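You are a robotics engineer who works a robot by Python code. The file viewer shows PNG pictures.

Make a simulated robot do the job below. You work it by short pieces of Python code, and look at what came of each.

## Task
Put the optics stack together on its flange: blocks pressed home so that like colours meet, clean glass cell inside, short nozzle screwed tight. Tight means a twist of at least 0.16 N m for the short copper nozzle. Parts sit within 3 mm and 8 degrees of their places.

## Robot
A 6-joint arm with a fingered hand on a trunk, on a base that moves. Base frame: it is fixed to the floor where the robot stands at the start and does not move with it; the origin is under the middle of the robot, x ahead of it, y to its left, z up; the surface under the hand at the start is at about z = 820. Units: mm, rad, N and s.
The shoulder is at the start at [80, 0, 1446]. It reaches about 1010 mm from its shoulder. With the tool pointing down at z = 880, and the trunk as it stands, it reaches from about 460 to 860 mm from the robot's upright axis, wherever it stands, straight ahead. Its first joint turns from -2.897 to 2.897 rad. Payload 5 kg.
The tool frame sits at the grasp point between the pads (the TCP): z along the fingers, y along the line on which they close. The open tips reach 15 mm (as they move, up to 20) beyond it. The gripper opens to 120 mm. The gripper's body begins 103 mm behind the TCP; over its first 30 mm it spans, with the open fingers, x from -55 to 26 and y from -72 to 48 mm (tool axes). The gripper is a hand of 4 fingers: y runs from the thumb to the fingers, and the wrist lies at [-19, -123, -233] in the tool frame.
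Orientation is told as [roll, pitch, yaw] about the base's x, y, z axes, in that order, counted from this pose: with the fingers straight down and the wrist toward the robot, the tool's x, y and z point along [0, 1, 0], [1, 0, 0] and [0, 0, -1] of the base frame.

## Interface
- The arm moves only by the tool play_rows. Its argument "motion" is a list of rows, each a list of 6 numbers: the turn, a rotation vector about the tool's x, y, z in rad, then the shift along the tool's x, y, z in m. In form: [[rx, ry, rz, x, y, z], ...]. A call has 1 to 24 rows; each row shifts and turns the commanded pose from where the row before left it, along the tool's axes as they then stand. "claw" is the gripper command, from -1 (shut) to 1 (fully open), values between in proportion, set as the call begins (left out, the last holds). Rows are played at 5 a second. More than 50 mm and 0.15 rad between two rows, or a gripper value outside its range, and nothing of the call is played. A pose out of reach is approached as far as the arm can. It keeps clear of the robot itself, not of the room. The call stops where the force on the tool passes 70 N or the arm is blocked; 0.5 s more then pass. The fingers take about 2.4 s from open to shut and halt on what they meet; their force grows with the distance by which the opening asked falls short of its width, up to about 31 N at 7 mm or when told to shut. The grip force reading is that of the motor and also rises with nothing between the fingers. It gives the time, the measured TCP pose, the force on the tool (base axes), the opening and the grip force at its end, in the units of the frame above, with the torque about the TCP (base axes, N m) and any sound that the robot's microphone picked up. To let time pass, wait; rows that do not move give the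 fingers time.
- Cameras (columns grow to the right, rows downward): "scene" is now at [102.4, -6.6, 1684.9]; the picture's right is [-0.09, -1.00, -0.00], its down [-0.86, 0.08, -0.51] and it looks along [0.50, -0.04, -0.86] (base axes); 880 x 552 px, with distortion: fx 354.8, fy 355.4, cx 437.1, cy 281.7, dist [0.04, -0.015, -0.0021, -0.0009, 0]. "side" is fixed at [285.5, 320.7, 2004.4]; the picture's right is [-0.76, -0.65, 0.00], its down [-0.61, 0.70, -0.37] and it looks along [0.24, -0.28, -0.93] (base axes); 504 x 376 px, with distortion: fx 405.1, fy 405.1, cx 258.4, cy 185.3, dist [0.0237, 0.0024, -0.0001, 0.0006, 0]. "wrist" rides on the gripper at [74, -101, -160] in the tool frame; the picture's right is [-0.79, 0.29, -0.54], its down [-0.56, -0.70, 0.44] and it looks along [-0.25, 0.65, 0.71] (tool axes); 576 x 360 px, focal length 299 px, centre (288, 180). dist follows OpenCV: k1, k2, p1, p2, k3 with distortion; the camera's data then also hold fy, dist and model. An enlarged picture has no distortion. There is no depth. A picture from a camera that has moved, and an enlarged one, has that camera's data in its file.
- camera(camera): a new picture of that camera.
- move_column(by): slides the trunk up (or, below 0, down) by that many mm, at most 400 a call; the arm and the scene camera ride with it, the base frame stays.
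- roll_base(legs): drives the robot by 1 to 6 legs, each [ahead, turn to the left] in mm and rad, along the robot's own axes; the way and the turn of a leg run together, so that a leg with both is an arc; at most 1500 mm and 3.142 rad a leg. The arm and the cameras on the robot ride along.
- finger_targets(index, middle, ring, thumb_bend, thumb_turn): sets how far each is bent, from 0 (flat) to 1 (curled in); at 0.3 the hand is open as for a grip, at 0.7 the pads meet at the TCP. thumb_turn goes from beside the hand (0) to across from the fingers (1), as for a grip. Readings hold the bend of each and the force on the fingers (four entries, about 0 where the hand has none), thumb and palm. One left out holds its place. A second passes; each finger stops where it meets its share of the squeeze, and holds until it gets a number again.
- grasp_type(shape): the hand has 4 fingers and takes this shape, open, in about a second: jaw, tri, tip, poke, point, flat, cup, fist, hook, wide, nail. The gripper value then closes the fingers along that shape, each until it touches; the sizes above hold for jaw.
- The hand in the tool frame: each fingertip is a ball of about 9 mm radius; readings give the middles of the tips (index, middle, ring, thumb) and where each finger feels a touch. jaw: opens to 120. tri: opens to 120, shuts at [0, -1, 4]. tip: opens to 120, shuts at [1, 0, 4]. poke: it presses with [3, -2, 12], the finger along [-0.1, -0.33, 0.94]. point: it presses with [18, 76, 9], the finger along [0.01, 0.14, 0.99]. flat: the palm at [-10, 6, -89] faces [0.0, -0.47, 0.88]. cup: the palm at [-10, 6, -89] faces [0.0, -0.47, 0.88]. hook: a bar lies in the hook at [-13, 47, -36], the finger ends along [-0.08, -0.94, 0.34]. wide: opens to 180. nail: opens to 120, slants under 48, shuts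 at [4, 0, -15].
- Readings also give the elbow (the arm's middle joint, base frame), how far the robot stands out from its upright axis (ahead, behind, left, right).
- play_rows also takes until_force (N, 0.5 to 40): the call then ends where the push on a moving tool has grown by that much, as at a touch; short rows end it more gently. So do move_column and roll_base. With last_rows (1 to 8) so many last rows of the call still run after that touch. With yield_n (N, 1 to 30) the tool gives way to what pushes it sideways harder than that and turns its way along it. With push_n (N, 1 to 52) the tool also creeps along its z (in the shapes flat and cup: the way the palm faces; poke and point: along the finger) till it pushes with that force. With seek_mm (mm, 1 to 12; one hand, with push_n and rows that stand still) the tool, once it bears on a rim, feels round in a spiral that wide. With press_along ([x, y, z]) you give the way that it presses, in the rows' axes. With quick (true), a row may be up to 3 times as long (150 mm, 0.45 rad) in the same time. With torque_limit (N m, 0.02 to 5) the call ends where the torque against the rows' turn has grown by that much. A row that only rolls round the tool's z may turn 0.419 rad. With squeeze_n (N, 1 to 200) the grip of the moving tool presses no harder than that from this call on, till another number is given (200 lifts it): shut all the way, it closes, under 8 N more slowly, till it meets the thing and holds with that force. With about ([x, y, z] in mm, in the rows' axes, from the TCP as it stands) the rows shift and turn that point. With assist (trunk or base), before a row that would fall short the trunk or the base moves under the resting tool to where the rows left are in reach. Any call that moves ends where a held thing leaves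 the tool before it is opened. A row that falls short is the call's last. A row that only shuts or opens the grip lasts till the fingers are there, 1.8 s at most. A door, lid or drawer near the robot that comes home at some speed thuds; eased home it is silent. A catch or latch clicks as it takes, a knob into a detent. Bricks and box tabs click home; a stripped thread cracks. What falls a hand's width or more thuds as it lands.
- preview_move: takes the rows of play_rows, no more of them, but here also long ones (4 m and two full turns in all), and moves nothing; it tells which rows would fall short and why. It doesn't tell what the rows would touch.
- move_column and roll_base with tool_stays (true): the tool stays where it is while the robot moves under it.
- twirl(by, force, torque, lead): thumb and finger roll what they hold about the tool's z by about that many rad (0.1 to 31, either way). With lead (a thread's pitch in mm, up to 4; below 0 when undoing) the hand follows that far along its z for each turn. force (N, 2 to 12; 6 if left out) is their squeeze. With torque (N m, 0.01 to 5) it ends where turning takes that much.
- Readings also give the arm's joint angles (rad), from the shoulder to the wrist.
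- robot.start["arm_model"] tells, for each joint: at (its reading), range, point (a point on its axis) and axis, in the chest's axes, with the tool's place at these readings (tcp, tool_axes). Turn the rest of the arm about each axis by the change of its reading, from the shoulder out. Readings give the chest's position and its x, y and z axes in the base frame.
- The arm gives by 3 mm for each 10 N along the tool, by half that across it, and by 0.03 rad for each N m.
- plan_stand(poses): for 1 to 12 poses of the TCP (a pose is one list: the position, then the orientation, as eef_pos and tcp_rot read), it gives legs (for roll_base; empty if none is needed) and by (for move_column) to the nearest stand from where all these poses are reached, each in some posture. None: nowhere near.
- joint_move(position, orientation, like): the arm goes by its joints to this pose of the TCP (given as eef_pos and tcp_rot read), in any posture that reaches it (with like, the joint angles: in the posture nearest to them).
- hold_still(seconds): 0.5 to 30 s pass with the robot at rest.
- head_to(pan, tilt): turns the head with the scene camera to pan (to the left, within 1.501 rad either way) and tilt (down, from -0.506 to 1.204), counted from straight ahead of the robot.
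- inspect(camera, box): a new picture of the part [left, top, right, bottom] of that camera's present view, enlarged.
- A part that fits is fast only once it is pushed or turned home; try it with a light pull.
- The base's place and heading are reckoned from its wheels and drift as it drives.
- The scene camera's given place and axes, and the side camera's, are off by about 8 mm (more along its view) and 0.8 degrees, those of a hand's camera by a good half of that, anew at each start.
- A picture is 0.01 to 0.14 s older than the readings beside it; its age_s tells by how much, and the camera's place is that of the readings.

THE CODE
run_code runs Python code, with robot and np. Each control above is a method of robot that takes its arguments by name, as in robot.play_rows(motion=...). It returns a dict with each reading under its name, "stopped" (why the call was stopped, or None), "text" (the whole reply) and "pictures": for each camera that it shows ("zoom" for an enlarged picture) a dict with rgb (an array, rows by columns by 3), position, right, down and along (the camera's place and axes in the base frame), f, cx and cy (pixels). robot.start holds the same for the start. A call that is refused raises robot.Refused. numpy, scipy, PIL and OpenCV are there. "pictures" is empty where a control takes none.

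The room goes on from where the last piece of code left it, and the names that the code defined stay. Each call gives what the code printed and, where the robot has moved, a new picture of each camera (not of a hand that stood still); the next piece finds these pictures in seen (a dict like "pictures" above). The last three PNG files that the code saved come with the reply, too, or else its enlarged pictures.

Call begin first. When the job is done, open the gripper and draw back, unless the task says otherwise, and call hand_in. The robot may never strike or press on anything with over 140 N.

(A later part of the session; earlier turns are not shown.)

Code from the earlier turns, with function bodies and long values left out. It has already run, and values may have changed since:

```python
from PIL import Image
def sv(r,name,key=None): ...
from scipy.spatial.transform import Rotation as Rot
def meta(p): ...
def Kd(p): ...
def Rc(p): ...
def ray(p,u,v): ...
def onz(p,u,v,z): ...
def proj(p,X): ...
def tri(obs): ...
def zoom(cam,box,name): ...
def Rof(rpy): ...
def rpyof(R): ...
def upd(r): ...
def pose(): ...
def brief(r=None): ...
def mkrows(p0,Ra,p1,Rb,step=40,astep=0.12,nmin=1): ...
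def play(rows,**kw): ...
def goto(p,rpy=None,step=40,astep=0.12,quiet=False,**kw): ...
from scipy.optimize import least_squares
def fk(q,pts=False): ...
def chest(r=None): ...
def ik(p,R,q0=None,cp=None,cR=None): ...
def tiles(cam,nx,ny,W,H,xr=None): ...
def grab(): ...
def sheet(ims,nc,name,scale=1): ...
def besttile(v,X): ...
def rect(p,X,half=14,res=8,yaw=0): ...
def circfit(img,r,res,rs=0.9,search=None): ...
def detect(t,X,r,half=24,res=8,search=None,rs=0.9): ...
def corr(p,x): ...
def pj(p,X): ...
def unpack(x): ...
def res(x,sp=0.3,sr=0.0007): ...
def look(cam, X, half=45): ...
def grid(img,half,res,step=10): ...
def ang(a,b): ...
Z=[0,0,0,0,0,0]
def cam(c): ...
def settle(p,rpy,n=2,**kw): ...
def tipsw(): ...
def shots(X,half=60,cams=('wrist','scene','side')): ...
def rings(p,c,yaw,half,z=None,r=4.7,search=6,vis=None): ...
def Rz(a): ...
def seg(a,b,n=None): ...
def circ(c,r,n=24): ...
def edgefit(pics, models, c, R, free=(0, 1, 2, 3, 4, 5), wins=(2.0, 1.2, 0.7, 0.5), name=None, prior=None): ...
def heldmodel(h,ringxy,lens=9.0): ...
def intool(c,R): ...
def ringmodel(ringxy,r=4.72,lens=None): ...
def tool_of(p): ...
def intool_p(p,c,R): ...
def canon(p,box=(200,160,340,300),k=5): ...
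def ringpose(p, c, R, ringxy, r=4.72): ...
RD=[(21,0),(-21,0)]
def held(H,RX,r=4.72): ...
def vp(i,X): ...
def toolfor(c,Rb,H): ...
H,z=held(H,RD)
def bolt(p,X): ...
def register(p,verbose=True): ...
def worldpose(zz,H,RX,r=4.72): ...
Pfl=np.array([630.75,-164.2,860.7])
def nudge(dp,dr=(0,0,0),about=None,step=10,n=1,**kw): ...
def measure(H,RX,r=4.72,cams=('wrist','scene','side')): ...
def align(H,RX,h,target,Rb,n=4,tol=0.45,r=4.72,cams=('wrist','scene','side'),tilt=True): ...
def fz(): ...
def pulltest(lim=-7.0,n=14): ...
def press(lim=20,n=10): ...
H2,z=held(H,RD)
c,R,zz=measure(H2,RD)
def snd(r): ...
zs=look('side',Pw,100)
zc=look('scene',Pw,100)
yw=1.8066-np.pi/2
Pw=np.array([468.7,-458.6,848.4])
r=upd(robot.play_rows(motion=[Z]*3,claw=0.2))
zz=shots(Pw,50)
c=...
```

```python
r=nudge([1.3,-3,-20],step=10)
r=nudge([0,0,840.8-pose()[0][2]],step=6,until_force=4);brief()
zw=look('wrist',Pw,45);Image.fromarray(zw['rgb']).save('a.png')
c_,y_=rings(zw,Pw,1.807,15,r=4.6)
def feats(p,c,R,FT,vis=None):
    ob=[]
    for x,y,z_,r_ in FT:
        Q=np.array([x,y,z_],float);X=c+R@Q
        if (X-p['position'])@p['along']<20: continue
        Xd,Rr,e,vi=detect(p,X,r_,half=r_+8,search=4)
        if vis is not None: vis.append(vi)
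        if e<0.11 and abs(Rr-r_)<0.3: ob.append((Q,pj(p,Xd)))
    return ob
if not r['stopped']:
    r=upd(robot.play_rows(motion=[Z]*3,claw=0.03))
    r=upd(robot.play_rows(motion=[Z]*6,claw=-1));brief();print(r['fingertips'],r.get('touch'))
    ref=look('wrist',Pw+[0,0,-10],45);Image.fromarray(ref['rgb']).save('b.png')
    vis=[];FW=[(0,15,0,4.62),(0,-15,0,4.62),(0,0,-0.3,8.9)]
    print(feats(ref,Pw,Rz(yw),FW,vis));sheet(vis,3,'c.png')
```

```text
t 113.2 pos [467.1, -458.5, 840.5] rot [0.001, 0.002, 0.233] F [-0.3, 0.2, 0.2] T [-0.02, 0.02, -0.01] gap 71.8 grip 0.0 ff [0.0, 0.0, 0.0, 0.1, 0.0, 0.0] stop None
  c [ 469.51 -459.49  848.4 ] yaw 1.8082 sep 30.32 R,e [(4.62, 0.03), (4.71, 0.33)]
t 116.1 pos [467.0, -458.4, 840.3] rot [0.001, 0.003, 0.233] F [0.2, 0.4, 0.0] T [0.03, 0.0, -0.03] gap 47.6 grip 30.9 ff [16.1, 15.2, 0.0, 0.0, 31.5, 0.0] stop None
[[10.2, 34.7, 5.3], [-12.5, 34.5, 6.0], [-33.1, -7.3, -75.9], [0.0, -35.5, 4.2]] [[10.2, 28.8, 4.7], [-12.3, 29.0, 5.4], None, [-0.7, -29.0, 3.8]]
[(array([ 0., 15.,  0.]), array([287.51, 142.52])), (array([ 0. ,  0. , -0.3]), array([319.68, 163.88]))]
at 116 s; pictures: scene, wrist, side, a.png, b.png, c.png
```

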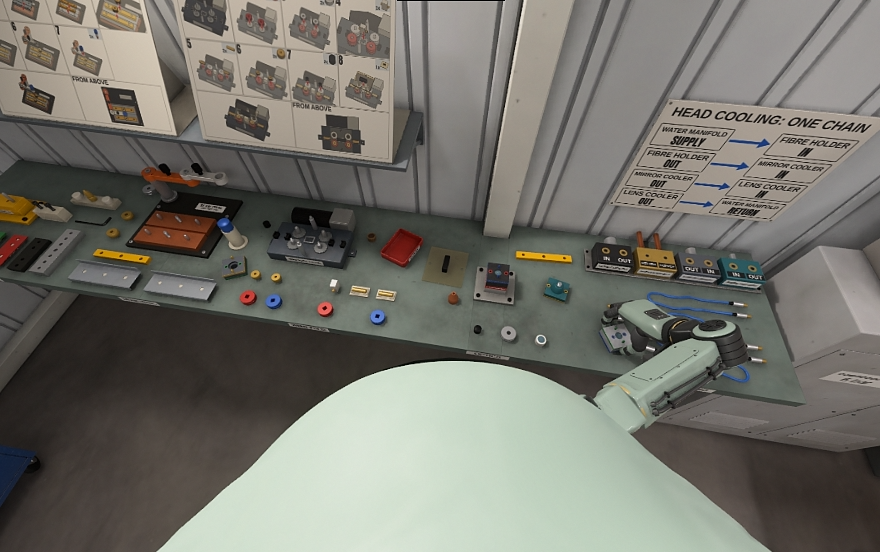

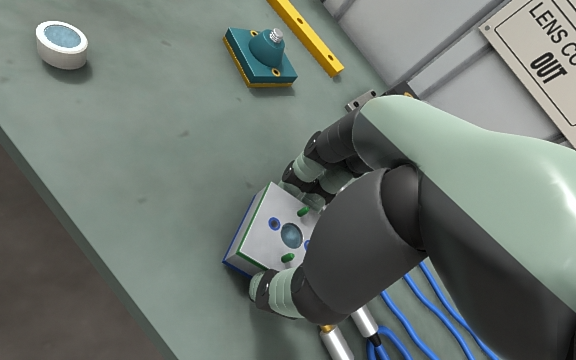

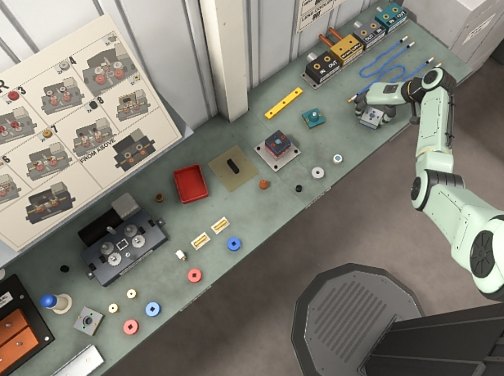

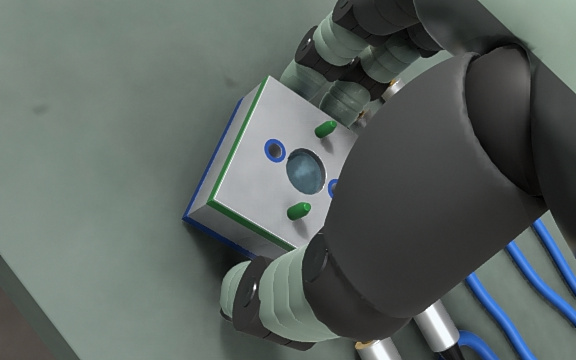

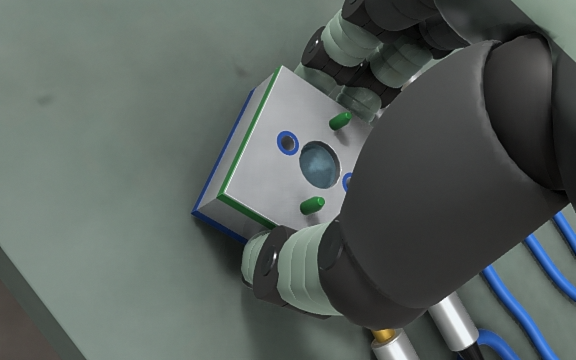

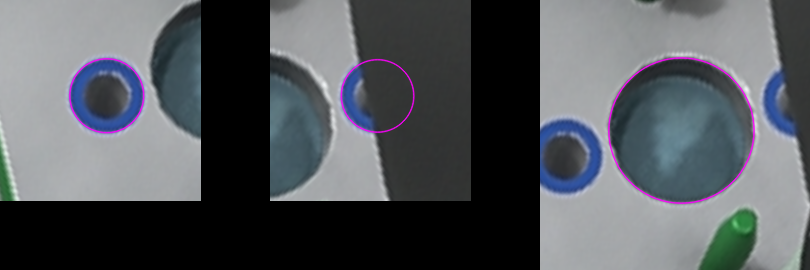

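```python
def fitfeat(obs,c,R,pri=(0.03,0.03,0.03,0.03)):
    # obs: list of (picture, point in part, pixel)
    def f(x): return np.concatenate([(pj(q,Rz(x[3]/50)@R@Q+c+x[:3])-u)/q['f']*np.linalg.norm(c-q['position']) for q,Q,u in obs]+[x*np.array(pri)])
    s=least_squares(f,np.zeros(4));return c+s.x[:3],Rz(s.x[3]/50)@R,s.fun[:-4]
def held(H,FT):
    p,Rt=pose();z=look('wrist',p+Rt@H[0]+[0,0,-10],45);p,Rt=tool_of(z);c=p+Rt@H[0];R=Rt@H[1]
    ob=[(z,Q,u) for Q,u in feats(z,c,R,FT)]
    c,R,e=fitfeat(ob,c,R,(0.03,0.03,0.2,0.03));Hn=intool_p(z,c,R)
    print('  in tool',Hn[0],'change',Hn[0]-H[0],np.round(Rot.from_matrix(Hn[1]@H[1].T).as_rotvec(),4).tolist(),len(ob))
    return Hn,z
def worldpose(zz,H,FT,r=None):
    p,Rt=pose();c=p+Rt@H[0];R=Rt@H[1];ob=[];nm=[]
    for k,z in zz.items():
        q=register(z,False)
        o=feats(q,c,R,FT);ob+=[(q,Q,u) for Q,u in o];nm.append((k,len(o),q is not z))
    c2,R2,e=fitfeat(ob,c,R)
    print('  by readings',c,' by sight',c2,'rpy',np.round(Rot.from_matrix(R2).as_euler('xyz'),4).tolist(),nm,'max res %.2f'%(np.abs(e).max() if len(e) else -1))
    return c2,R2
FW=[(0,15,0,4.62),(0,-15,0,4.62),(0,0,-0.3,8.95)]
c,R,e=fitfeat([(ref,Q,u) for Q,u in feats(ref,Pw,Rz(yw),FW)],Pw,Rz(yw),(0.03,0.03,0.3,0.03));print(c,Rot.from_matrix(R).as_euler('xyz'),e)
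H0=intool_p(ref,c,R);print(H0[0])
nudge([0,0,24],step=6);nudge([0,0,100],step=25);brief()
H,z=held(H0,FW)
A=canon(ref);B=canon(z);sheet([A,np.clip(np.abs(A.astype(int)-B)*3,0,255).astype(np.uint8)],2,'d.png')
T1=np.array([630.72,-164.27,894.7]);Rb=Rz(1.418);HW=28.2
pt_,o=toolfor(T1+[0,0,HW+20],Rb,H);print(pt_,o,ik(pt_+[0,0,30],Rof(o)))
goto([560,-320,965],[0,0,0.6],step=25,astep=0.1)
goto([pt_[0],pt_[1],965],o,step=25,astep=0.1)
goto(pt_,o,step=10)
H,z=held(H,FW)
c,R,zz=align(H,FW,HW,T1+[0,0,14],Rb);brief()
for k,n in zip(zz,'abc'): Image.fromarray(zz[k]['rgb']).save(n+'.png')
```

```text
[ 469.24 -459.4   848.41] [0.   0.   0.23] [ 0.    0.   -0.01 -0.  ]
[-0.01  1.22 -7.06]
t 118.5 pos [466.0, -460.4, 965.0] rot [0.001, 0.002, 0.232] F [0.8, 0.3, -2.3] T [0.02, 0.01, -0.01] gap 47.0 grip 31.3 ff [15.6, 15.8, 0.0, 0.0, 31.4, 0.0] stop None
  in tool [-0.32  1.2  -7.04] change [-0.31 -0.02  0.02] [-0.0, -0.0, -0.009] 2
[ 630.23 -165.42  935.85] [-0.    0.    1.41] (array([ 0.48,  0.67,  0.  ,  1.15,  0.66, -1.96, -1.68]), np.float64(1.9677935080386618e-11))
t 120.3 pos [560.7, -318.5, 964.4] rot [-0.004, -0.007, 0.607] F [1.5, 0.0, -2.1] T [-0.04, -0.03, 0.0] gap 46.8 grip 31.2 ff [15.6, 15.7, 0.0, 0.0, 31.3, 0.0] stop None
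t 122.7 pos [629.9, -165.9, 964.2] rot [-0.003, -0.001, 1.411] F [0.2, 0.5, -3.0] T [0.01, 0.04, 0.02] gap 46.2 grip 31.4 ff [15.4, 15.1, 0.0, 0.1, 30.5, 0.1] stop None
t 123.6 pos [631.9, -164.9, 933.8] rot [-0.002, 0.006, 1.411] F [-0.1, -0.1, -2.2] T [0.03, 0.0, -0.02] gap 46.2 grip 30.6 ff [15.3, 15.1, 0.0, 0.0, 30.4, 0.1] stop None
  in tool [-0.42  1.02 -6.99] change [-0.1  -0.18  0.06] [-0.0, -0.0, -0.0018] 2
  by readings [ 632.47 -163.91  940.78]  by sight [ 632.55 -164.55  944.27] rpy [0.0006, 0.0045, 1.4128] [('wrist', 1, True), ('scene', 3, True), ('side', 1, True)] max res 0.14
off [ 1.8  -0.4   7.36] [-0.0043, 0.0013, -0.0052]
  by readings [ 630.37 -163.51  935.08]  by sight [ 631.37 -164.42  937.01] rpy [0.0006, 0.0045, 1.3959] [('wrist', 1, True), ('scene', 3, True), ('side', 1, True)] max res 0.07
off [ 0.61 -0.27  0.1 ] [-0.0043, 0.0013, -0.0221]
  by readings [ 629.67 -163.5   934.88]  by sight [ 629.53 -163.76  936.9 ] rpy [0.0026, 0.0044, 1.4265] [('wrist', 1, True), ('scene', 3, True), ('side', 1, True)] max res 0.08
off [-1.28  0.4  -0.01] [-0.004, 0.0032, 0.0085]
  by readings [ 631.77 -163.    935.38]  by sight [ 631.51 -164.    936.99] rpy [0.0026, 0.0044, 1.4277] [('wrist', 1, True), ('scene', 3, True), ('side', 1, True)] max res 0.06
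off [0.7  0.16 0.07] [-0.004, 0.0032, 0.0097]
  by readings [ 631.38 -163.91  934.48]  by sight [ 631.02 -164.14  936.74] rpy [0.0026, 0.0044, 1.4378] [('wrist', 1, True), ('scene', 3, True), ('side', 1, True)] max res 0.05
off [ 0.21  0.02 -0.17] [-0.004, 0.0032, 0.0197]
t 128.5 pos [630.8, -164.9, 927.5] rot [0.0, 0.006, 1.418] F [-1.3, 1.1, -2.1] T [0.03, 0.02, 0.0] gap 45.8 grip 30.4 ff [15.0, 16.2, 0.0, 0.1, 31.2, 0.0] stop None
at 129 s; pictures: scene, wrist, side, a.png, b.png, c.png
```

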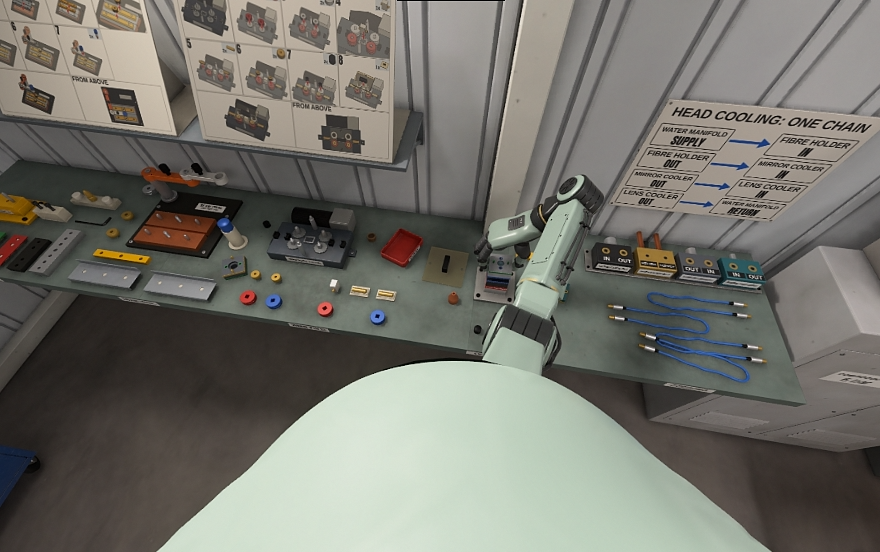

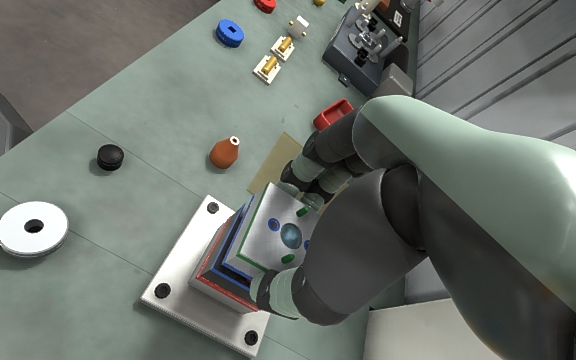

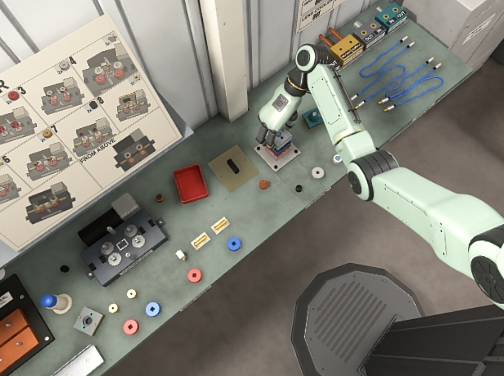

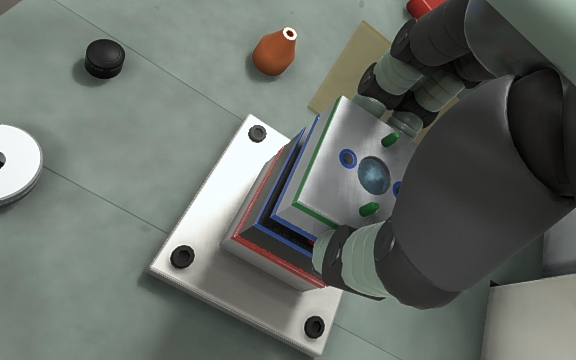

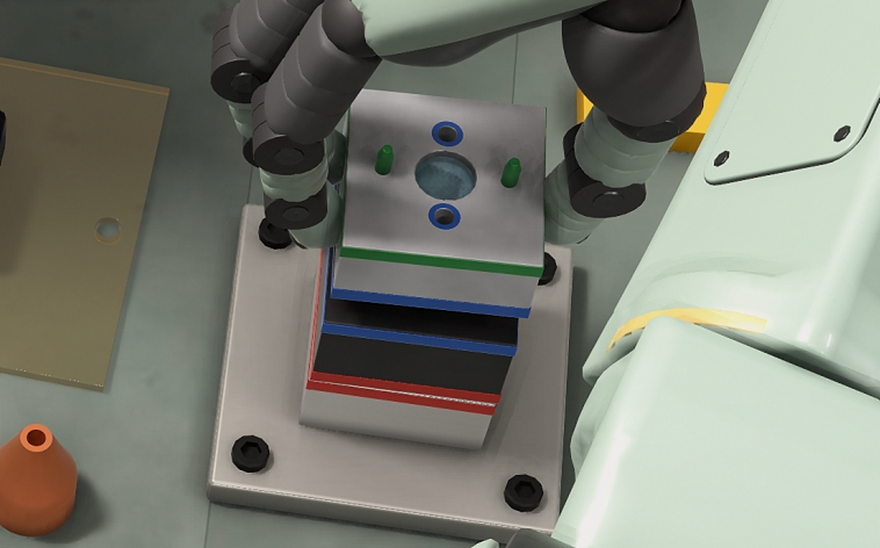

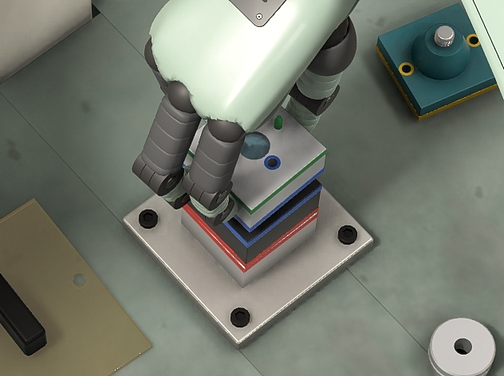

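```python
nudge([0,0,-1],[0,0,-0.018],about=c,n=2)
c,R,zz=measure(H,FW)
b=c+R@[0,0,-HW];d=T1-b;print(d)
r=nudge([d[0],d[1],-15],step=1.0,until_force=7);brief();snd(r)
c,R,zz=measure(H,FW);g=c+R@[0,0,-HW]-T1;print('gap',g)
if g[2]<2.5:
    press(20)
    c,R,zz=measure(H,FW);g=c+R@[0,0,-HW]-T1;print('gap',g)
Image.fromarray(zz['scene']['rgb']).save('a.png')
```

```text
by readings [ 631.21 -164.02  934.58]  by sight [ 630.74 -164.21  937.02] rpy [0.0046, 0.0044, 1.4213] [('wrist', 1, True), ('scene', 3, True), ('side', 1, True)] max res 0.05
[  0.13   0.04 -14.11]
t 132.7 pos [629.6, -163.7, 914.7] rot [0.002, 0.005, 1.4] F [0.4, 0.7, -0.3] T [0.07, -0.01, -0.02] gap 45.8 grip 31.3 ff [15.7, 15.5, 0.1, 0.1, 30.8, 0.1] stop None
  by readings [ 630.21 -162.73  921.68]  by sight [ 630.37 -164.04  923.1 ] rpy [0.0046, 0.0034, 1.4042] [('wrist', 1, True), ('scene', 3, True), ('side', 1, True)] max res 0.11
gap [-0.5   0.16  0.19]
    HEARD snap
press [-2.64 -1.2  21.31]
t 140.3 pos [630.5, -164.4, 914.2] rot [-0.005, 0.004, 1.403] F [-2.7, -1.3, 20.4] T [0.07, 0.07, 0.07] gap 46.7 grip 30.8 ff [15.5, 16.1, 0.0, 0.0, 33.0, 0.1] stop None
  by readings [ 631.06 -163.43  921.19]  by sight [ 630.68 -164.32  923.28] rpy [-0.0024, 0.0025, 1.4004] [('wrist', 1, True), ('scene', 3, True), ('side', 1, True)] max res 0.12
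gap [ 0.02 -0.13  0.37]
at 140 s; pictures: scene, wrist, side, a.png
```

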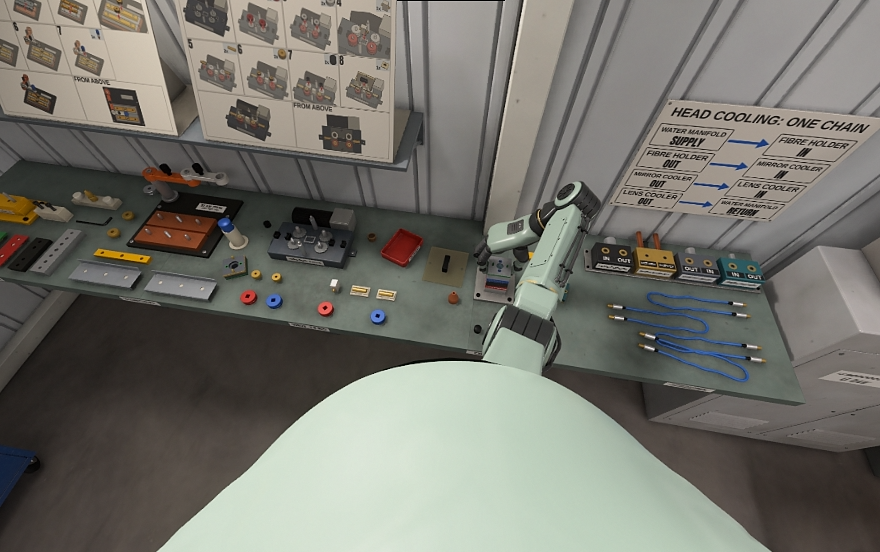

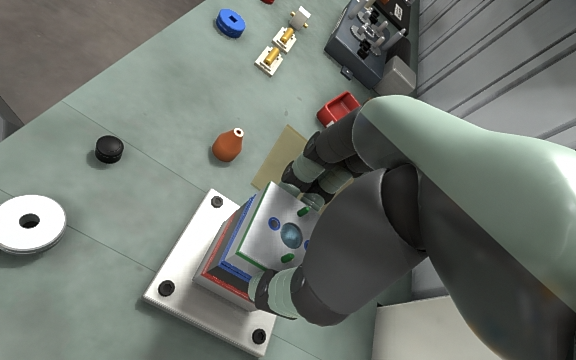

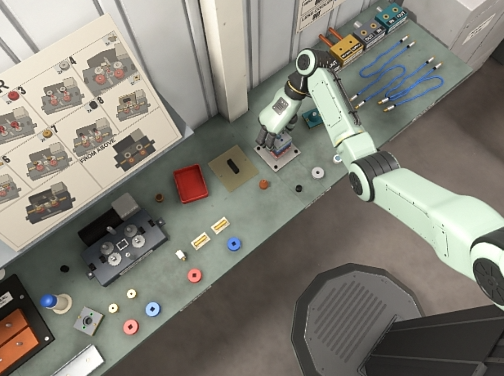

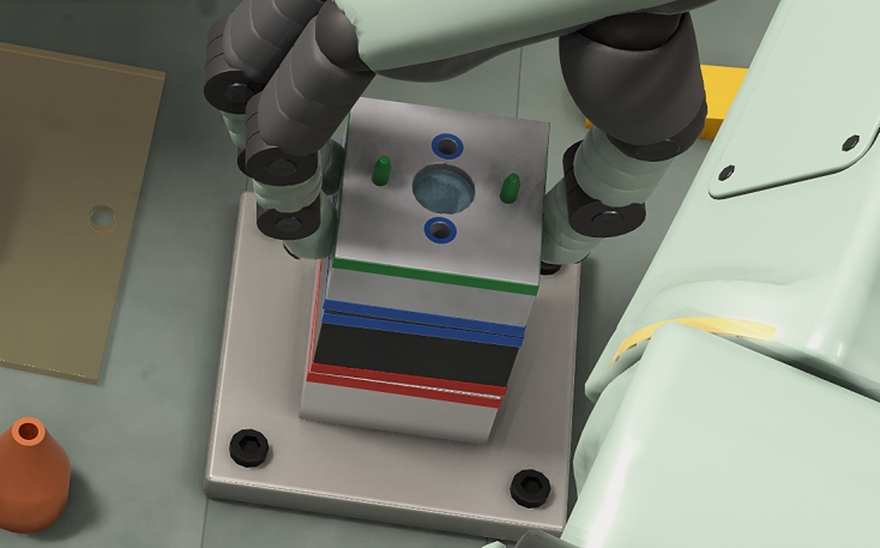

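```python
pulltest(-5.5)
c,R,zz=measure(H,FW);print('gap',c+R@[0,0,-HW]-T1)
press(3)
r=upd(robot.play_rows(motion=[Z]*5,claw=0.35));brief();snd(r)
r=nudge([0,0,25],step=8);r=nudge([0,0,25],step=12);brief()
goto([610,-230,985],[0,0,1.0],step=20)
goto([540,-330,1010],[0,0,0.3])
print(rings(register(look('side',Pfl+[0,0,20],75)),[630.7,-164.3,923.2],1.40+np.pi/2,15,r=4.62))
g=onz(cam('side'),87,321,845);print(g)
zs=look('side',g,90);zc=look('scene',g,90)
Image.fromarray(zs['rgb']).save('a.png');Image.fromarray(zc['rgb']).save('b.png')
```

```text
pull [-0.76  0.42 -7.18]
t 149.6 pos [630.2, -164.4, 914.6] rot [0.001, 0.002, 1.403] F [-1.6, 0.1, -7.3] T [0.11, 0.0, 0.03] gap 46.1 grip 31.6 ff [14.9, 15.2, 0.1, 0.0, 29.9, 0.0] stop None
  by readings [ 630.8  -163.45  921.59]  by sight [ 630.66 -164.32  923.35] rpy [0.0035, 0.0004, 1.3991] [('wrist', 1, True), ('scene', 3, True), ('side', 1, True)] max res 0.14
gap [-0.16 -0.04  0.43]
press [-0.06  0.23  4.49]
t 154.4 pos [630.2, -164.3, 914.1] rot [0.001, 0.005, 1.401] F [0.0, 0.3, 4.8] T [0.09, -0.02, 0.01] gap 46.1 grip 31.1 ff [15.6, 15.4, 0.0, 0.0, 30.7, 0.0] stop None
t 157.7 pos [630.3, -164.5, 914.3] rot [0.002, 0.007, 1.4] F [0.3, -0.4, -0.2] T [0.0, 0.04, -0.02] gap 82.0 grip 0.0 ff [0.1, 0.0, 0.1, 0.1, 0.1, 0.1] stop None
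t 159.8 pos [630.3, -163.7, 961.2] rot [0.0, 0.009, 1.4] F [-0.4, -0.6, -0.7] T [-0.02, 0.0, 0.0] gap 82.0 grip 0.2 ff [0.1, 0.1, 0.0, 0.1, 0.1, 0.0] stop None
t 161.1 pos [610.2, -230.4, 985.3] rot [0.005, -0.002, 1.002] F [0.3, -0.4, -0.3] T [0.02, 0.0, 0.0] gap 81.9 grip 0.1 ff [0.0, 0.0, 0.0, 0.0, 0.0, 0.0] stop None
t 162.7 pos [538.1, -330.3, 1008.7] rot [0.003, -0.008, 0.295] F [-0.4, 0.4, 0.4] T [-0.03, -0.01, -0.01] gap 81.9 grip 0.0 ff [0.0, 0.1, 0.0, 0.0, 0.0, 0.0] stop None
  reg 3 [-0.0, -0.0, 0.0002] [ 0.02  0.02 -0.02] res [-0.01, -0.02, -0.01, 0.01, 0.02, 0.02]
  c [ 630.69 -164.28  923.2 ] yaw 2.9717 sep 29.97 R,e [(4.6, 0.03), (4.61, 0.03)]
(array([ 630.69, -164.28,  923.2 ]), np.float64(2.971682545615671))
[690.68 576.42 845.  ]
at 163 s; pictures: scene, wrist, side, a.png, b.png
```

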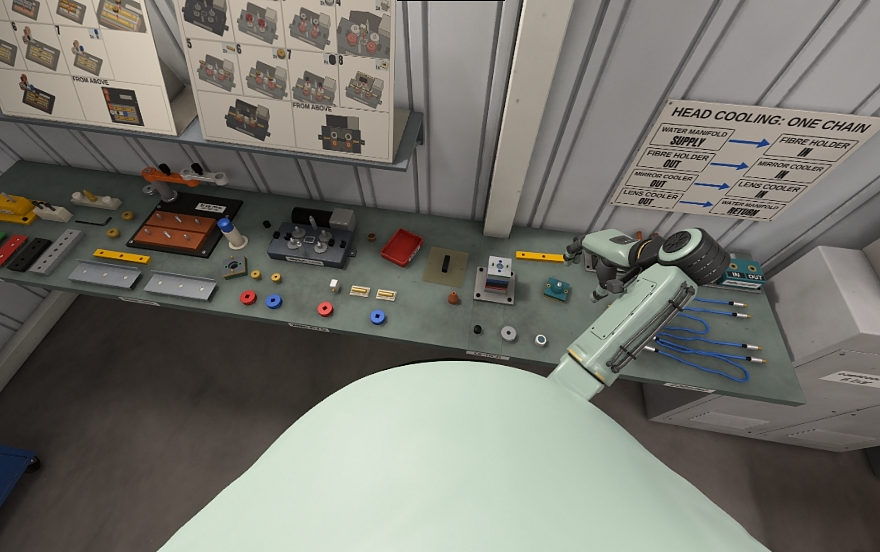

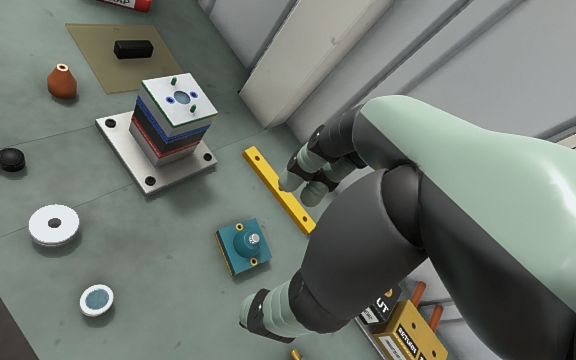

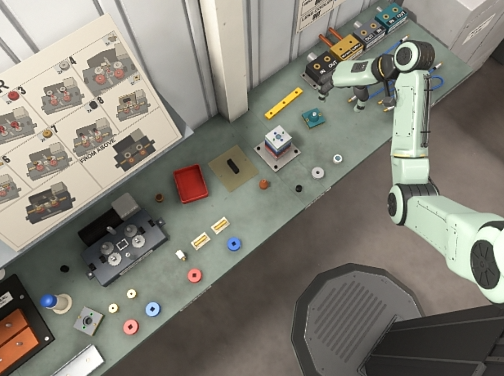

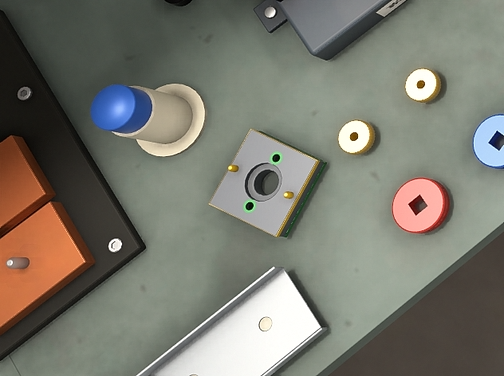

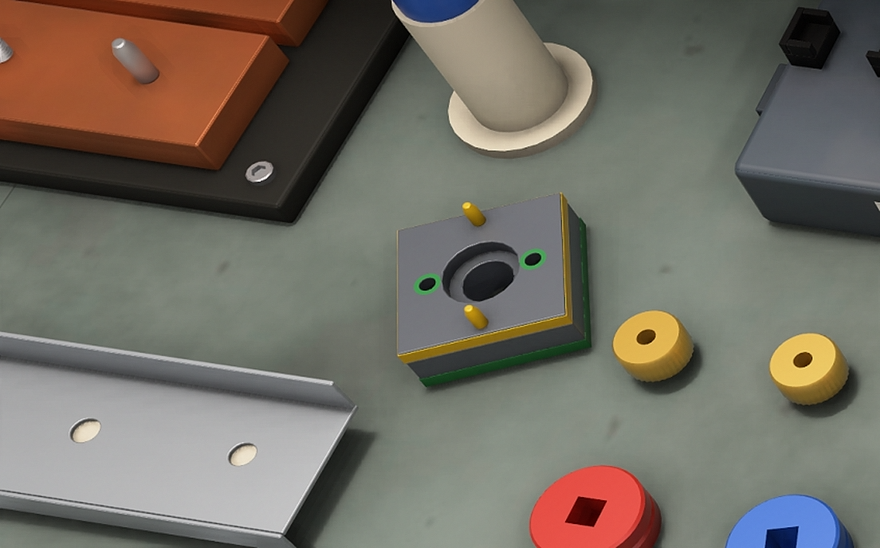

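```python
a=tri([(zs,249,206),(zc,427,284)]);b=tri([(zs,276,158),(zc,533,259)]);print(a,b)
Pg=(a[0]+b[0])/2;yg=ang(a[0],b[0]);print(Pg,yg)
for p in (zs,zc): rings(p,Pg,yg,18.5,r=4.6)
yg-=np.pi/2
print('post top',tri([(seen['side'] and cam('side'),48,301),(cam('scene'),225,224)]),'post base',onz(zs,168,120,823))
sheet([grid(rect(p,[Pg[0],Pg[1],822],100,3,yg)[0],100,3) for p in (zs,zc)],2,'a.png')
sN,dN=cam('scene'),cam('side')
print('shelf corner',tri([(sN,405,166),(dN,183,138)]), 'board low corner',tri([(sN,391,160),(dN,181,134)]),'board top',tri([(sN,395,0),(dN,106,14)]))
for dz in (0,-150,-250,-330):
    for k in (0,-1,1):
        q,e=ik([Pg[0],Pg[1],838],Rof([0,0,yg+k*np.pi/2]),q0=[-0.7,0.8,0,0.8,0,-1.2,0],cp=[0,0,1446+dz]);pp=fk(q,True)[2]+[0,0,1446+dz]
        print(dz,k,q,round(e,3),'elbow',pp[3].round(),'wrist',pp[5].round())
print(robot.plan_stand(poses=[[Pg[0],Pg[1],838,0,0,yg],[Pg[0],Pg[1],930,0,0,yg]])['text'])
z=zoom('side',[130,90,260,190],'b.png');z=zoom('scene',[330,90,450,200],'c.png')
```

```text
(array([685.19, 592.85, 843.43]), [np.float64(0.03238746894355285), np.float64(0.032387468943238504)]) (array([695.97, 557.22, 843.7 ]), [np.float64(0.13949477141528932), np.float64(0.13949477141538025)])
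[690.58 575.04 843.56] 1.864613902691138
  c [690.64 573.69 843.56] yaw 1.8150 sep 35.81 R,e [(4.44, 0.49), (4.23, 0.45)]
  c [690.83 575.2  843.56] yaw 1.8728 sep 37.08 R,e [(4.66, 0.04), (4.66, 0.03)]
post top (array([785.45, 595.05, 907.93]), [np.float64(0.9020514823976613), np.float64(0.9020514823975064)]) post base [787.84 597.1  823.  ]
shelf corner (array([ 740.05,   77.69, 1143.94]), [np.float64(9.72449181541678), np.float64(9.72449181541691)]) board low corner (array([ 722.47,   94.51, 1183.52]), [np.float64(2.0588218080541663), np.float64(2.058821808054199)]) board top (array([ 894.98,   68.6 , 1400.67]), [np.float64(9.543145645593338), np.float64(9.543145645593544)])
0 0 [-0.8   0.96  0.    0.21 -0.54 -0.52  0.88] 0.253 elbow [ 329.  254. 1245.] wrist [ 537.  467. 1076.]
0 -1 [-0.86  1.02  0.    0.21 -0.51 -1.13  2.26] 0.676 elbow [ 319.  279. 1267.] wrist [ 519.  513. 1117.]
0 1 [-0.64  0.99  0.    0.21  0.72 -0.75 -1.59] 0.491 elbow [ 369.  217. 1255.] wrist [ 612.  399. 1096.]
-150 0 [-0.81  1.17  0.    0.21 -0.41 -0.83  0.71] 0.016 elbow [ 350.  282. 1173.] wrist [ 576.  517. 1070.]
-150 -1 [-0.88  1.2   0.    0.21 -0.52 -1.39  2.18] 0.497 elbow [ 331.  303. 1186.] wrist [ 542.  557. 1093.]
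-150 1 [-0.62  1.18  0.    0.21  0.65 -1.01 -1.45] 0.289 elbow [ 397.  228. 1176.] wrist [ 663.  419. 1076.]
-250 0 [-0.81  1.1   0.    0.66 -0.32 -1.2   0.54] 0.0 elbow [ 343.  274. 1045.] wrist [ 579.  521. 1071.]
-250 -1 [-0.89  1.33  0.    0.21 -0.53 -1.55  2.12] 0.431 elbow [ 336.  313. 1135.] wrist [ 550.  575. 1084.]
-250 1 [-0.62  1.31  0.    0.21  0.63 -1.17 -1.37] 0.214 elbow [ 409.  233. 1128.] wrist [ 684.  428. 1071.]
-330 0 [-0.81  1.16  0.    0.76 -0.31 -1.35  0.49] 0.0 elbow [349. 281. 989.] wrist [ 579.  521. 1071.]
-330 -1 [-0.89  1.42  0.    0.21 -0.55 -1.65  2.07] 0.406 elbow [ 337.  317. 1095.] wrist [ 552.  583. 1077.]
-330 1 [-0.61  1.41  0.    0.21  0.61 -1.28 -1.3 ] 0.185 elbow [ 414.  235. 1090.] wrist [ 693.  431. 1068.]
legs: [[0.0, 0.785], [212.1, 0.0], [0.0, -0.785]]
by: -100.0
at 163 s; pictures: scene, wrist, side, a.png, b.png, c.png
```

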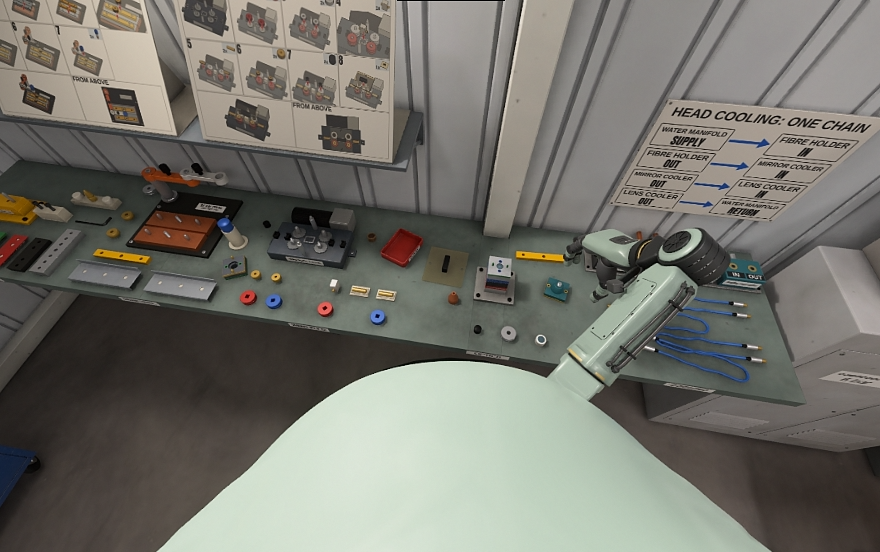

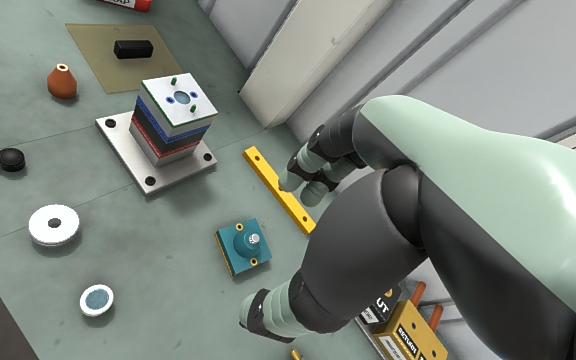

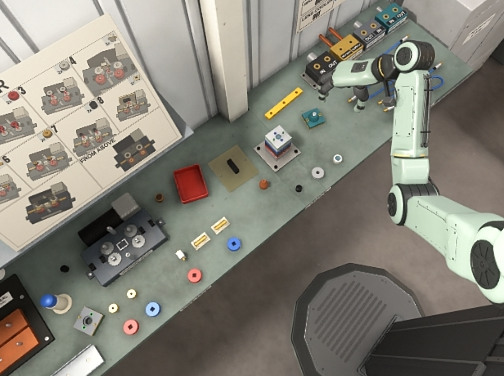

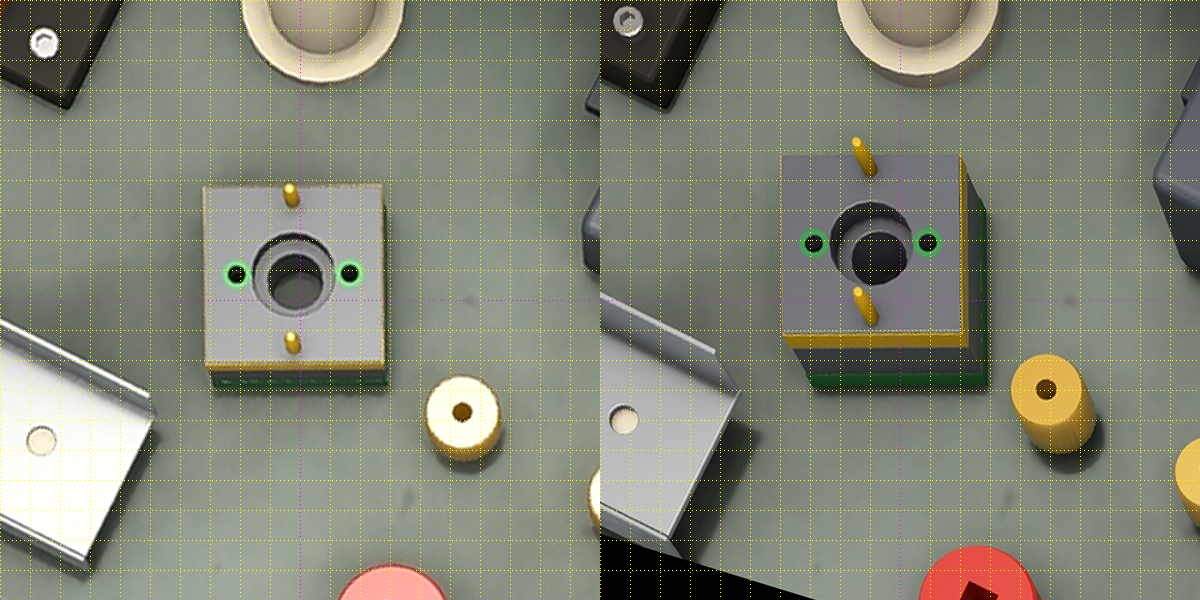

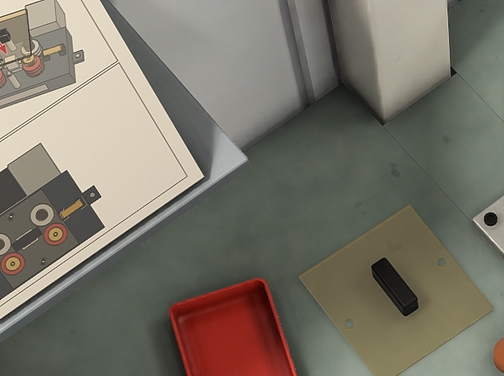

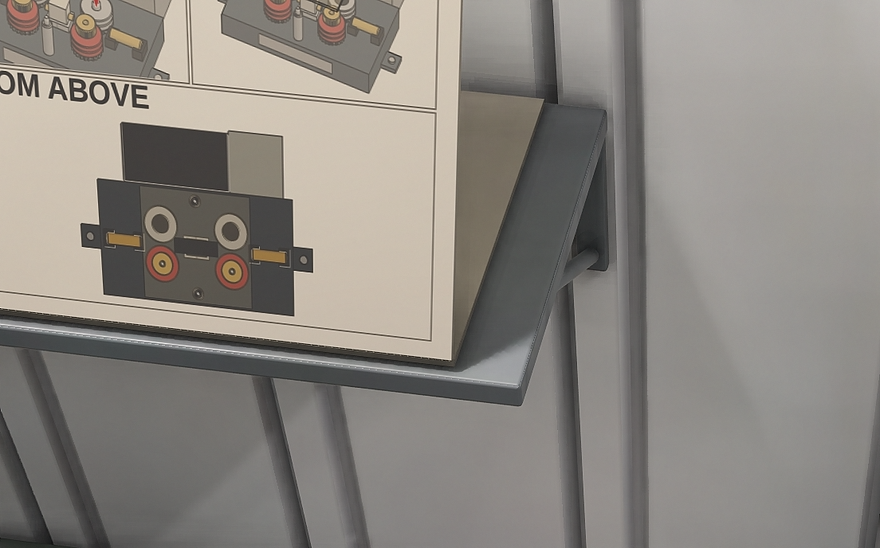

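```python
yg=0.302;Pg=np.array([690.8,575.2,843.2])
for P,dz in [((540,0,1005),0),((570,300,980),0),((600,470,940),0),((600,470,940),-120),((640,520,930),-120),((640,520,930),-240),((690,575,900),-240),((690,575,838),-240)]:
    q,e=ik(P,Rof([0,0,yg]),q0=[-0.5,0.6,0,1.2,0,-1.4,0],cp=[0,0,1446+dz]);print(P,dz,q,round(e,3),(fk(q,True)[2]+[0,0,1446+dz])[3].round())
r=upd(robot.play_rows(motion=[Z]*3,claw=0.2))
goto([540,0,1005],[0,0,yg],step=35);goto([570,300,980],[0,0,yg],step=35);goto([600,470,940],[0,0,yg],step=30)
r=upd(robot.move_column(by=-120,tool_stays=True));brief();print(r['chest position'],r['joint angles'])
goto([640,520,930],[0,0,yg],step=25)
r=upd(robot.move_column(by=-120,tool_stays=True));brief();print(r['chest position'],r['joint angles'],r['elbow'])
```

```text
(540, 0, 1005) 0 [ 0.16  0.08  0.    2.21  0.27 -1.69 -0.34] 0.0 [ 150.  -11. 1043.]
(570, 300, 980) 0 [-0.57  0.26  0.    1.87 -0.16 -1.51  0.23] 0.0 [ 200.   78. 1063.]
(600, 470, 940) 0 [-0.79  0.55  0.    1.3  -0.3  -1.27  0.5 ] 0.0 [ 251.  174. 1118.]
(600, 470, 940) -120 [-0.79  0.64  0.    1.5  -0.29 -1.55  0.41] 0.0 [ 273.  196. 1023.]
(640, 520, 930) -120 [-0.8   0.79  0.    1.17 -0.3  -1.39  0.47] 0.0 [ 300.  228. 1068.]
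(640, 520, 930) -240 [-0.8   0.93  0.    1.28 -0.29 -1.62  0.4 ] 0.0 [322. 251. 993.]
(690, 575, 900) -240 [-0.81  1.13  0.    0.75 -0.31 -1.31  0.5 ] 0.0 [ 346.  278. 1067.]
(690, 575, 838) -240 [-0.81  1.09  0.    0.65 -0.32 -1.18  0.54] 0.0 [ 342.  273. 1052.]
t 166.4 pos [539.2, -1.0, 1003.0] rot [-0.001, 0.004, 0.301] F [-0.4, -0.4, -0.9] T [0.01, 0.0, -0.01] gap 71.3 grip 0.0 ff [0.0, 0.1, 0.0, 0.0, 0.0, 0.0] stop None
t 168.8 pos [567.0, 300.5, 983.2] rot [-0.001, 0.004, 0.303] F [-0.1, -0.2, 0.6] T [-0.01, 0.04, -0.02] gap 71.3 grip 0.0 ff [0.0, 0.0, 0.0, 0.0, 0.1, 0.0] stop None
t 170.6 pos [600.5, 472.2, 939.2] rot [-0.003, -0.004, 0.304] F [1.1, -0.8, -0.1] T [0.0, 0.01, 0.0] gap 71.3 grip 0.1 ff [0.0, 0.0, 0.0, 0.0, 0.1, 0.0] stop None
t 173.0 pos [601.5, 472.5, 940.1] rot [-0.003, -0.005, 0.304] F [-1.2, 0.3, 0.5] T [0.01, 0.02, 0.02] gap 71.3 grip 0.1 ff [0.1, 0.0, 0.0, 0.0, 0.0, 0.0] stop None
[0.7, -0.1, 1326.5] [-0.796, 0.642, 0.0, 1.492, -0.293, -1.545, 0.41]
t 173.9 pos [641.1, 518.7, 927.4] rot [0.0, 0.003, 0.307] F [0.4, 0.5, -0.5] T [0.0, 0.01, -0.04] gap 71.3 grip 0.1 ff [0.0, 0.0, 0.1, 0.0, 0.0, 0.0] stop None
t 176.3 pos [641.6, 518.8, 929.5] rot [0.003, -0.003, 0.303] F [-0.2, -0.5, 0.8] T [0.02, 0.0, 0.01] gap 71.3 grip 0.0 ff [0.1, 0.0, 0.1, 0.1, 0.0, 0.0] stop None
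[-0.1, 0.5, 1205.5] [-0.799, 0.925, 0.0, 1.281, -0.29, -1.616, 0.394] [324.2, 255.1, 988.0]
at 176 s; pictures: scene, wrist, side
```

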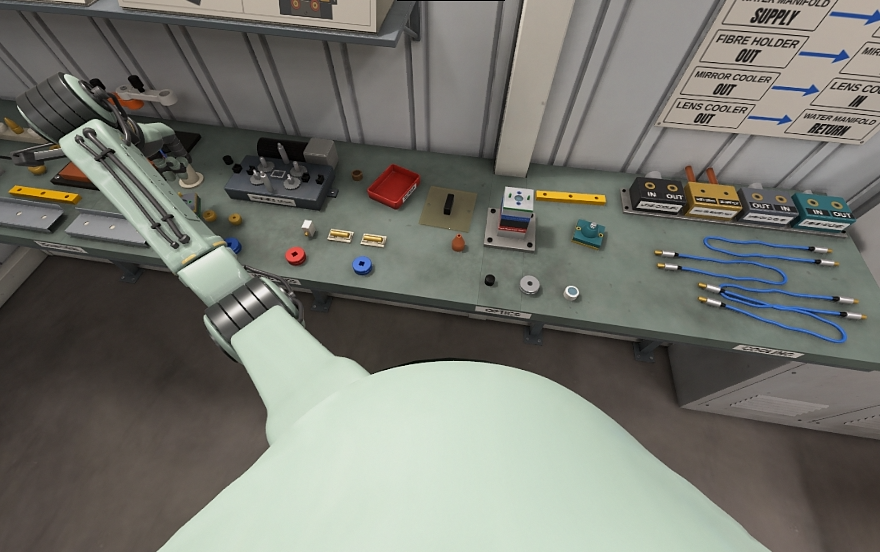

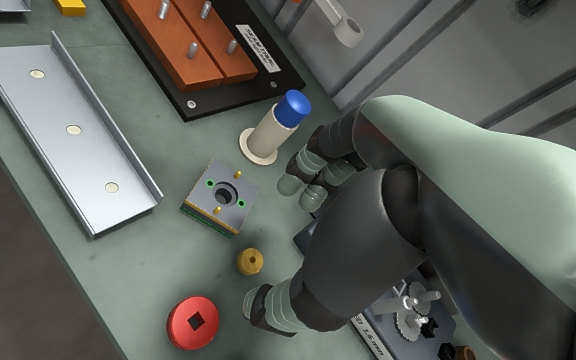

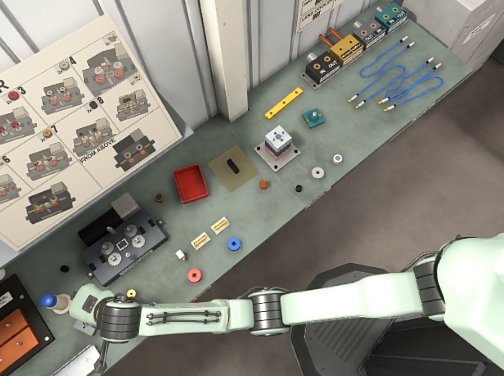

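```python
zw=look('wrist',Pg,45);Image.fromarray(zw['rgb']).save('a.png')
c_,y_=rings(zw,Pg,yg+np.pi/2,18.5,r=4.65)
c,R=ringpose(zw,c_,Rz(yg),[(0,18.5),(0,-18.5)],4.65);print(c)
goto([c_[0]-8,c_[1]-3,890],[0,0,yg],step=15,until_force=5)
zw=look('wrist',Pg,45);c_,y_=rings(zw,c_,yg+np.pi/2,18.5,r=4.65)
c,R=ringpose(zw,c_,Rz(yg),[(0,18.5),(0,-18.5)],4.65);print(c)
Image.fromarray(look('side',[750,590,900],70)['rgb']).save('b.png')
Image.fromarray(zw['rgb']).save('c.png')
```

```text
c [690.74 575.22 843.2 ] yaw 1.8742 sep 37.19 R,e [(4.67, 0.02), (4.66, 0.05)]
[689.87 575.13 844.51]
t 179.8 pos [682.7, 571.3, 888.7] rot [0.0, 0.004, 0.304] F [0.5, -0.2, 0.0] T [-0.01, 0.01, 0.0] gap 71.3 grip 0.1 ff [0.0, 0.1, 0.0, 0.0, 0.0, 0.1] stop None
  c [689.09 575.48 843.2 ] yaw 1.8732 sep 36.92 R,e [(4.6, 0.04), (4.62, 0.04)]
[689.35 575.41 842.77]
at 180 s; pictures: scene, wrist, side, a.png, b.png, c.png
```

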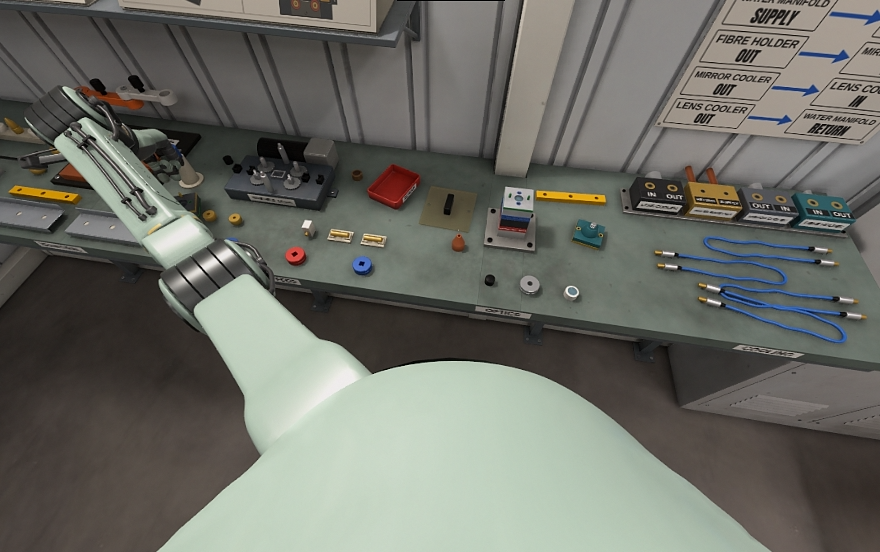

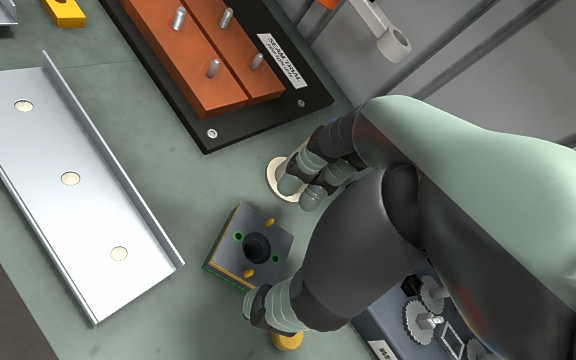

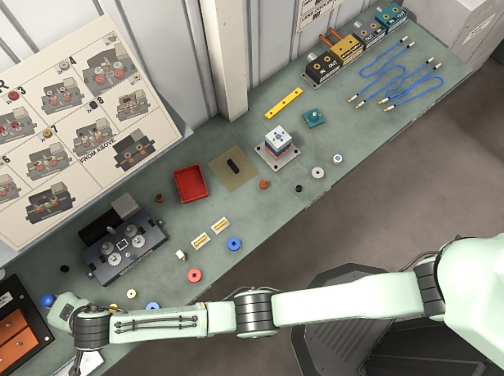

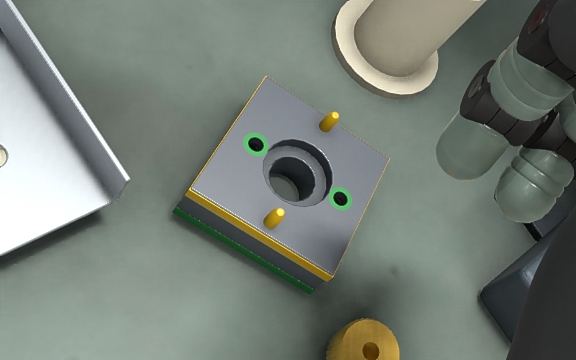

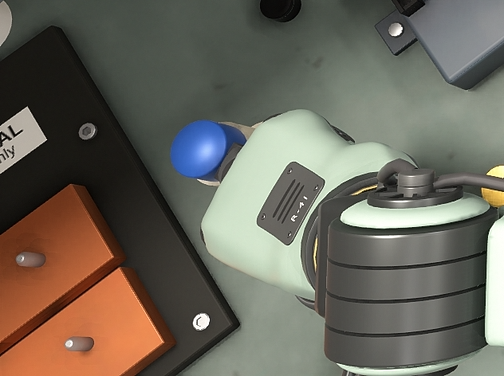

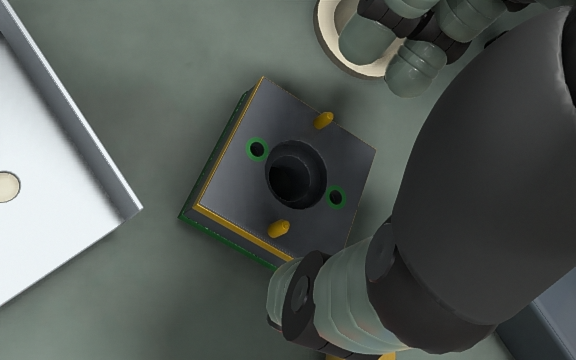

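```python
r=upd(robot.play_rows(motion=[Z]*3,claw=0.12));brief()
Pg=np.array([689.3,575.4,843.0]);u=np.array([np.cos(yg),np.sin(yg),0])
r=goto(Pg-1.0*u+[0,0,17],[0,0,yg],step=5,until_force=3)
zw=look('wrist',Pg,45);c_,y_=rings(zw,Pg,yg+np.pi/2,18.5,r=4.65)
print(Rz(-yg)@(c_-pose()[0]),Rz(-yg)@(tipsw()-c_).T)
Image.fromarray(look('side',[750,590,900],70)['rgb']).save('b.png')
Image.fromarray(zw['rgb']).save('a.png')
```

```text
t 180.7 pos [682.6, 571.3, 888.9] rot [0.0, 0.002, 0.303] F [-0.1, -0.3, 0.0] T [-0.01, 0.0, 0.03] gap 66.7 grip 0.0 ff [0.1, 0.0, 0.0, 0.1, 0.0, 0.1] stop None
t 182.4 pos [687.5, 576.1, 860.8] rot [0.0, 0.003, 0.303] F [0.6, -0.5, 0.3] T [0.02, -0.04, -0.01] gap 66.7 grip 0.1 ff [0.0, 0.1, 0.1, 0.0, 0.0, 0.0] stop None
  c [688.21 574.79 843.  ] yaw 1.8750 sep 37.00 R,e [(4.57, 0.04), (4.6, 0.04)]
[  0.29  -1.46 -17.8 ] [[ 41.48  42.9   -8.77 -43.31]
 [ 12.2   -9.6  -30.95   1.92]
 [ 13.37  12.47  82.63  13.83]]
at 182 s; pictures: scene, wrist, side, b.png, a.png
```

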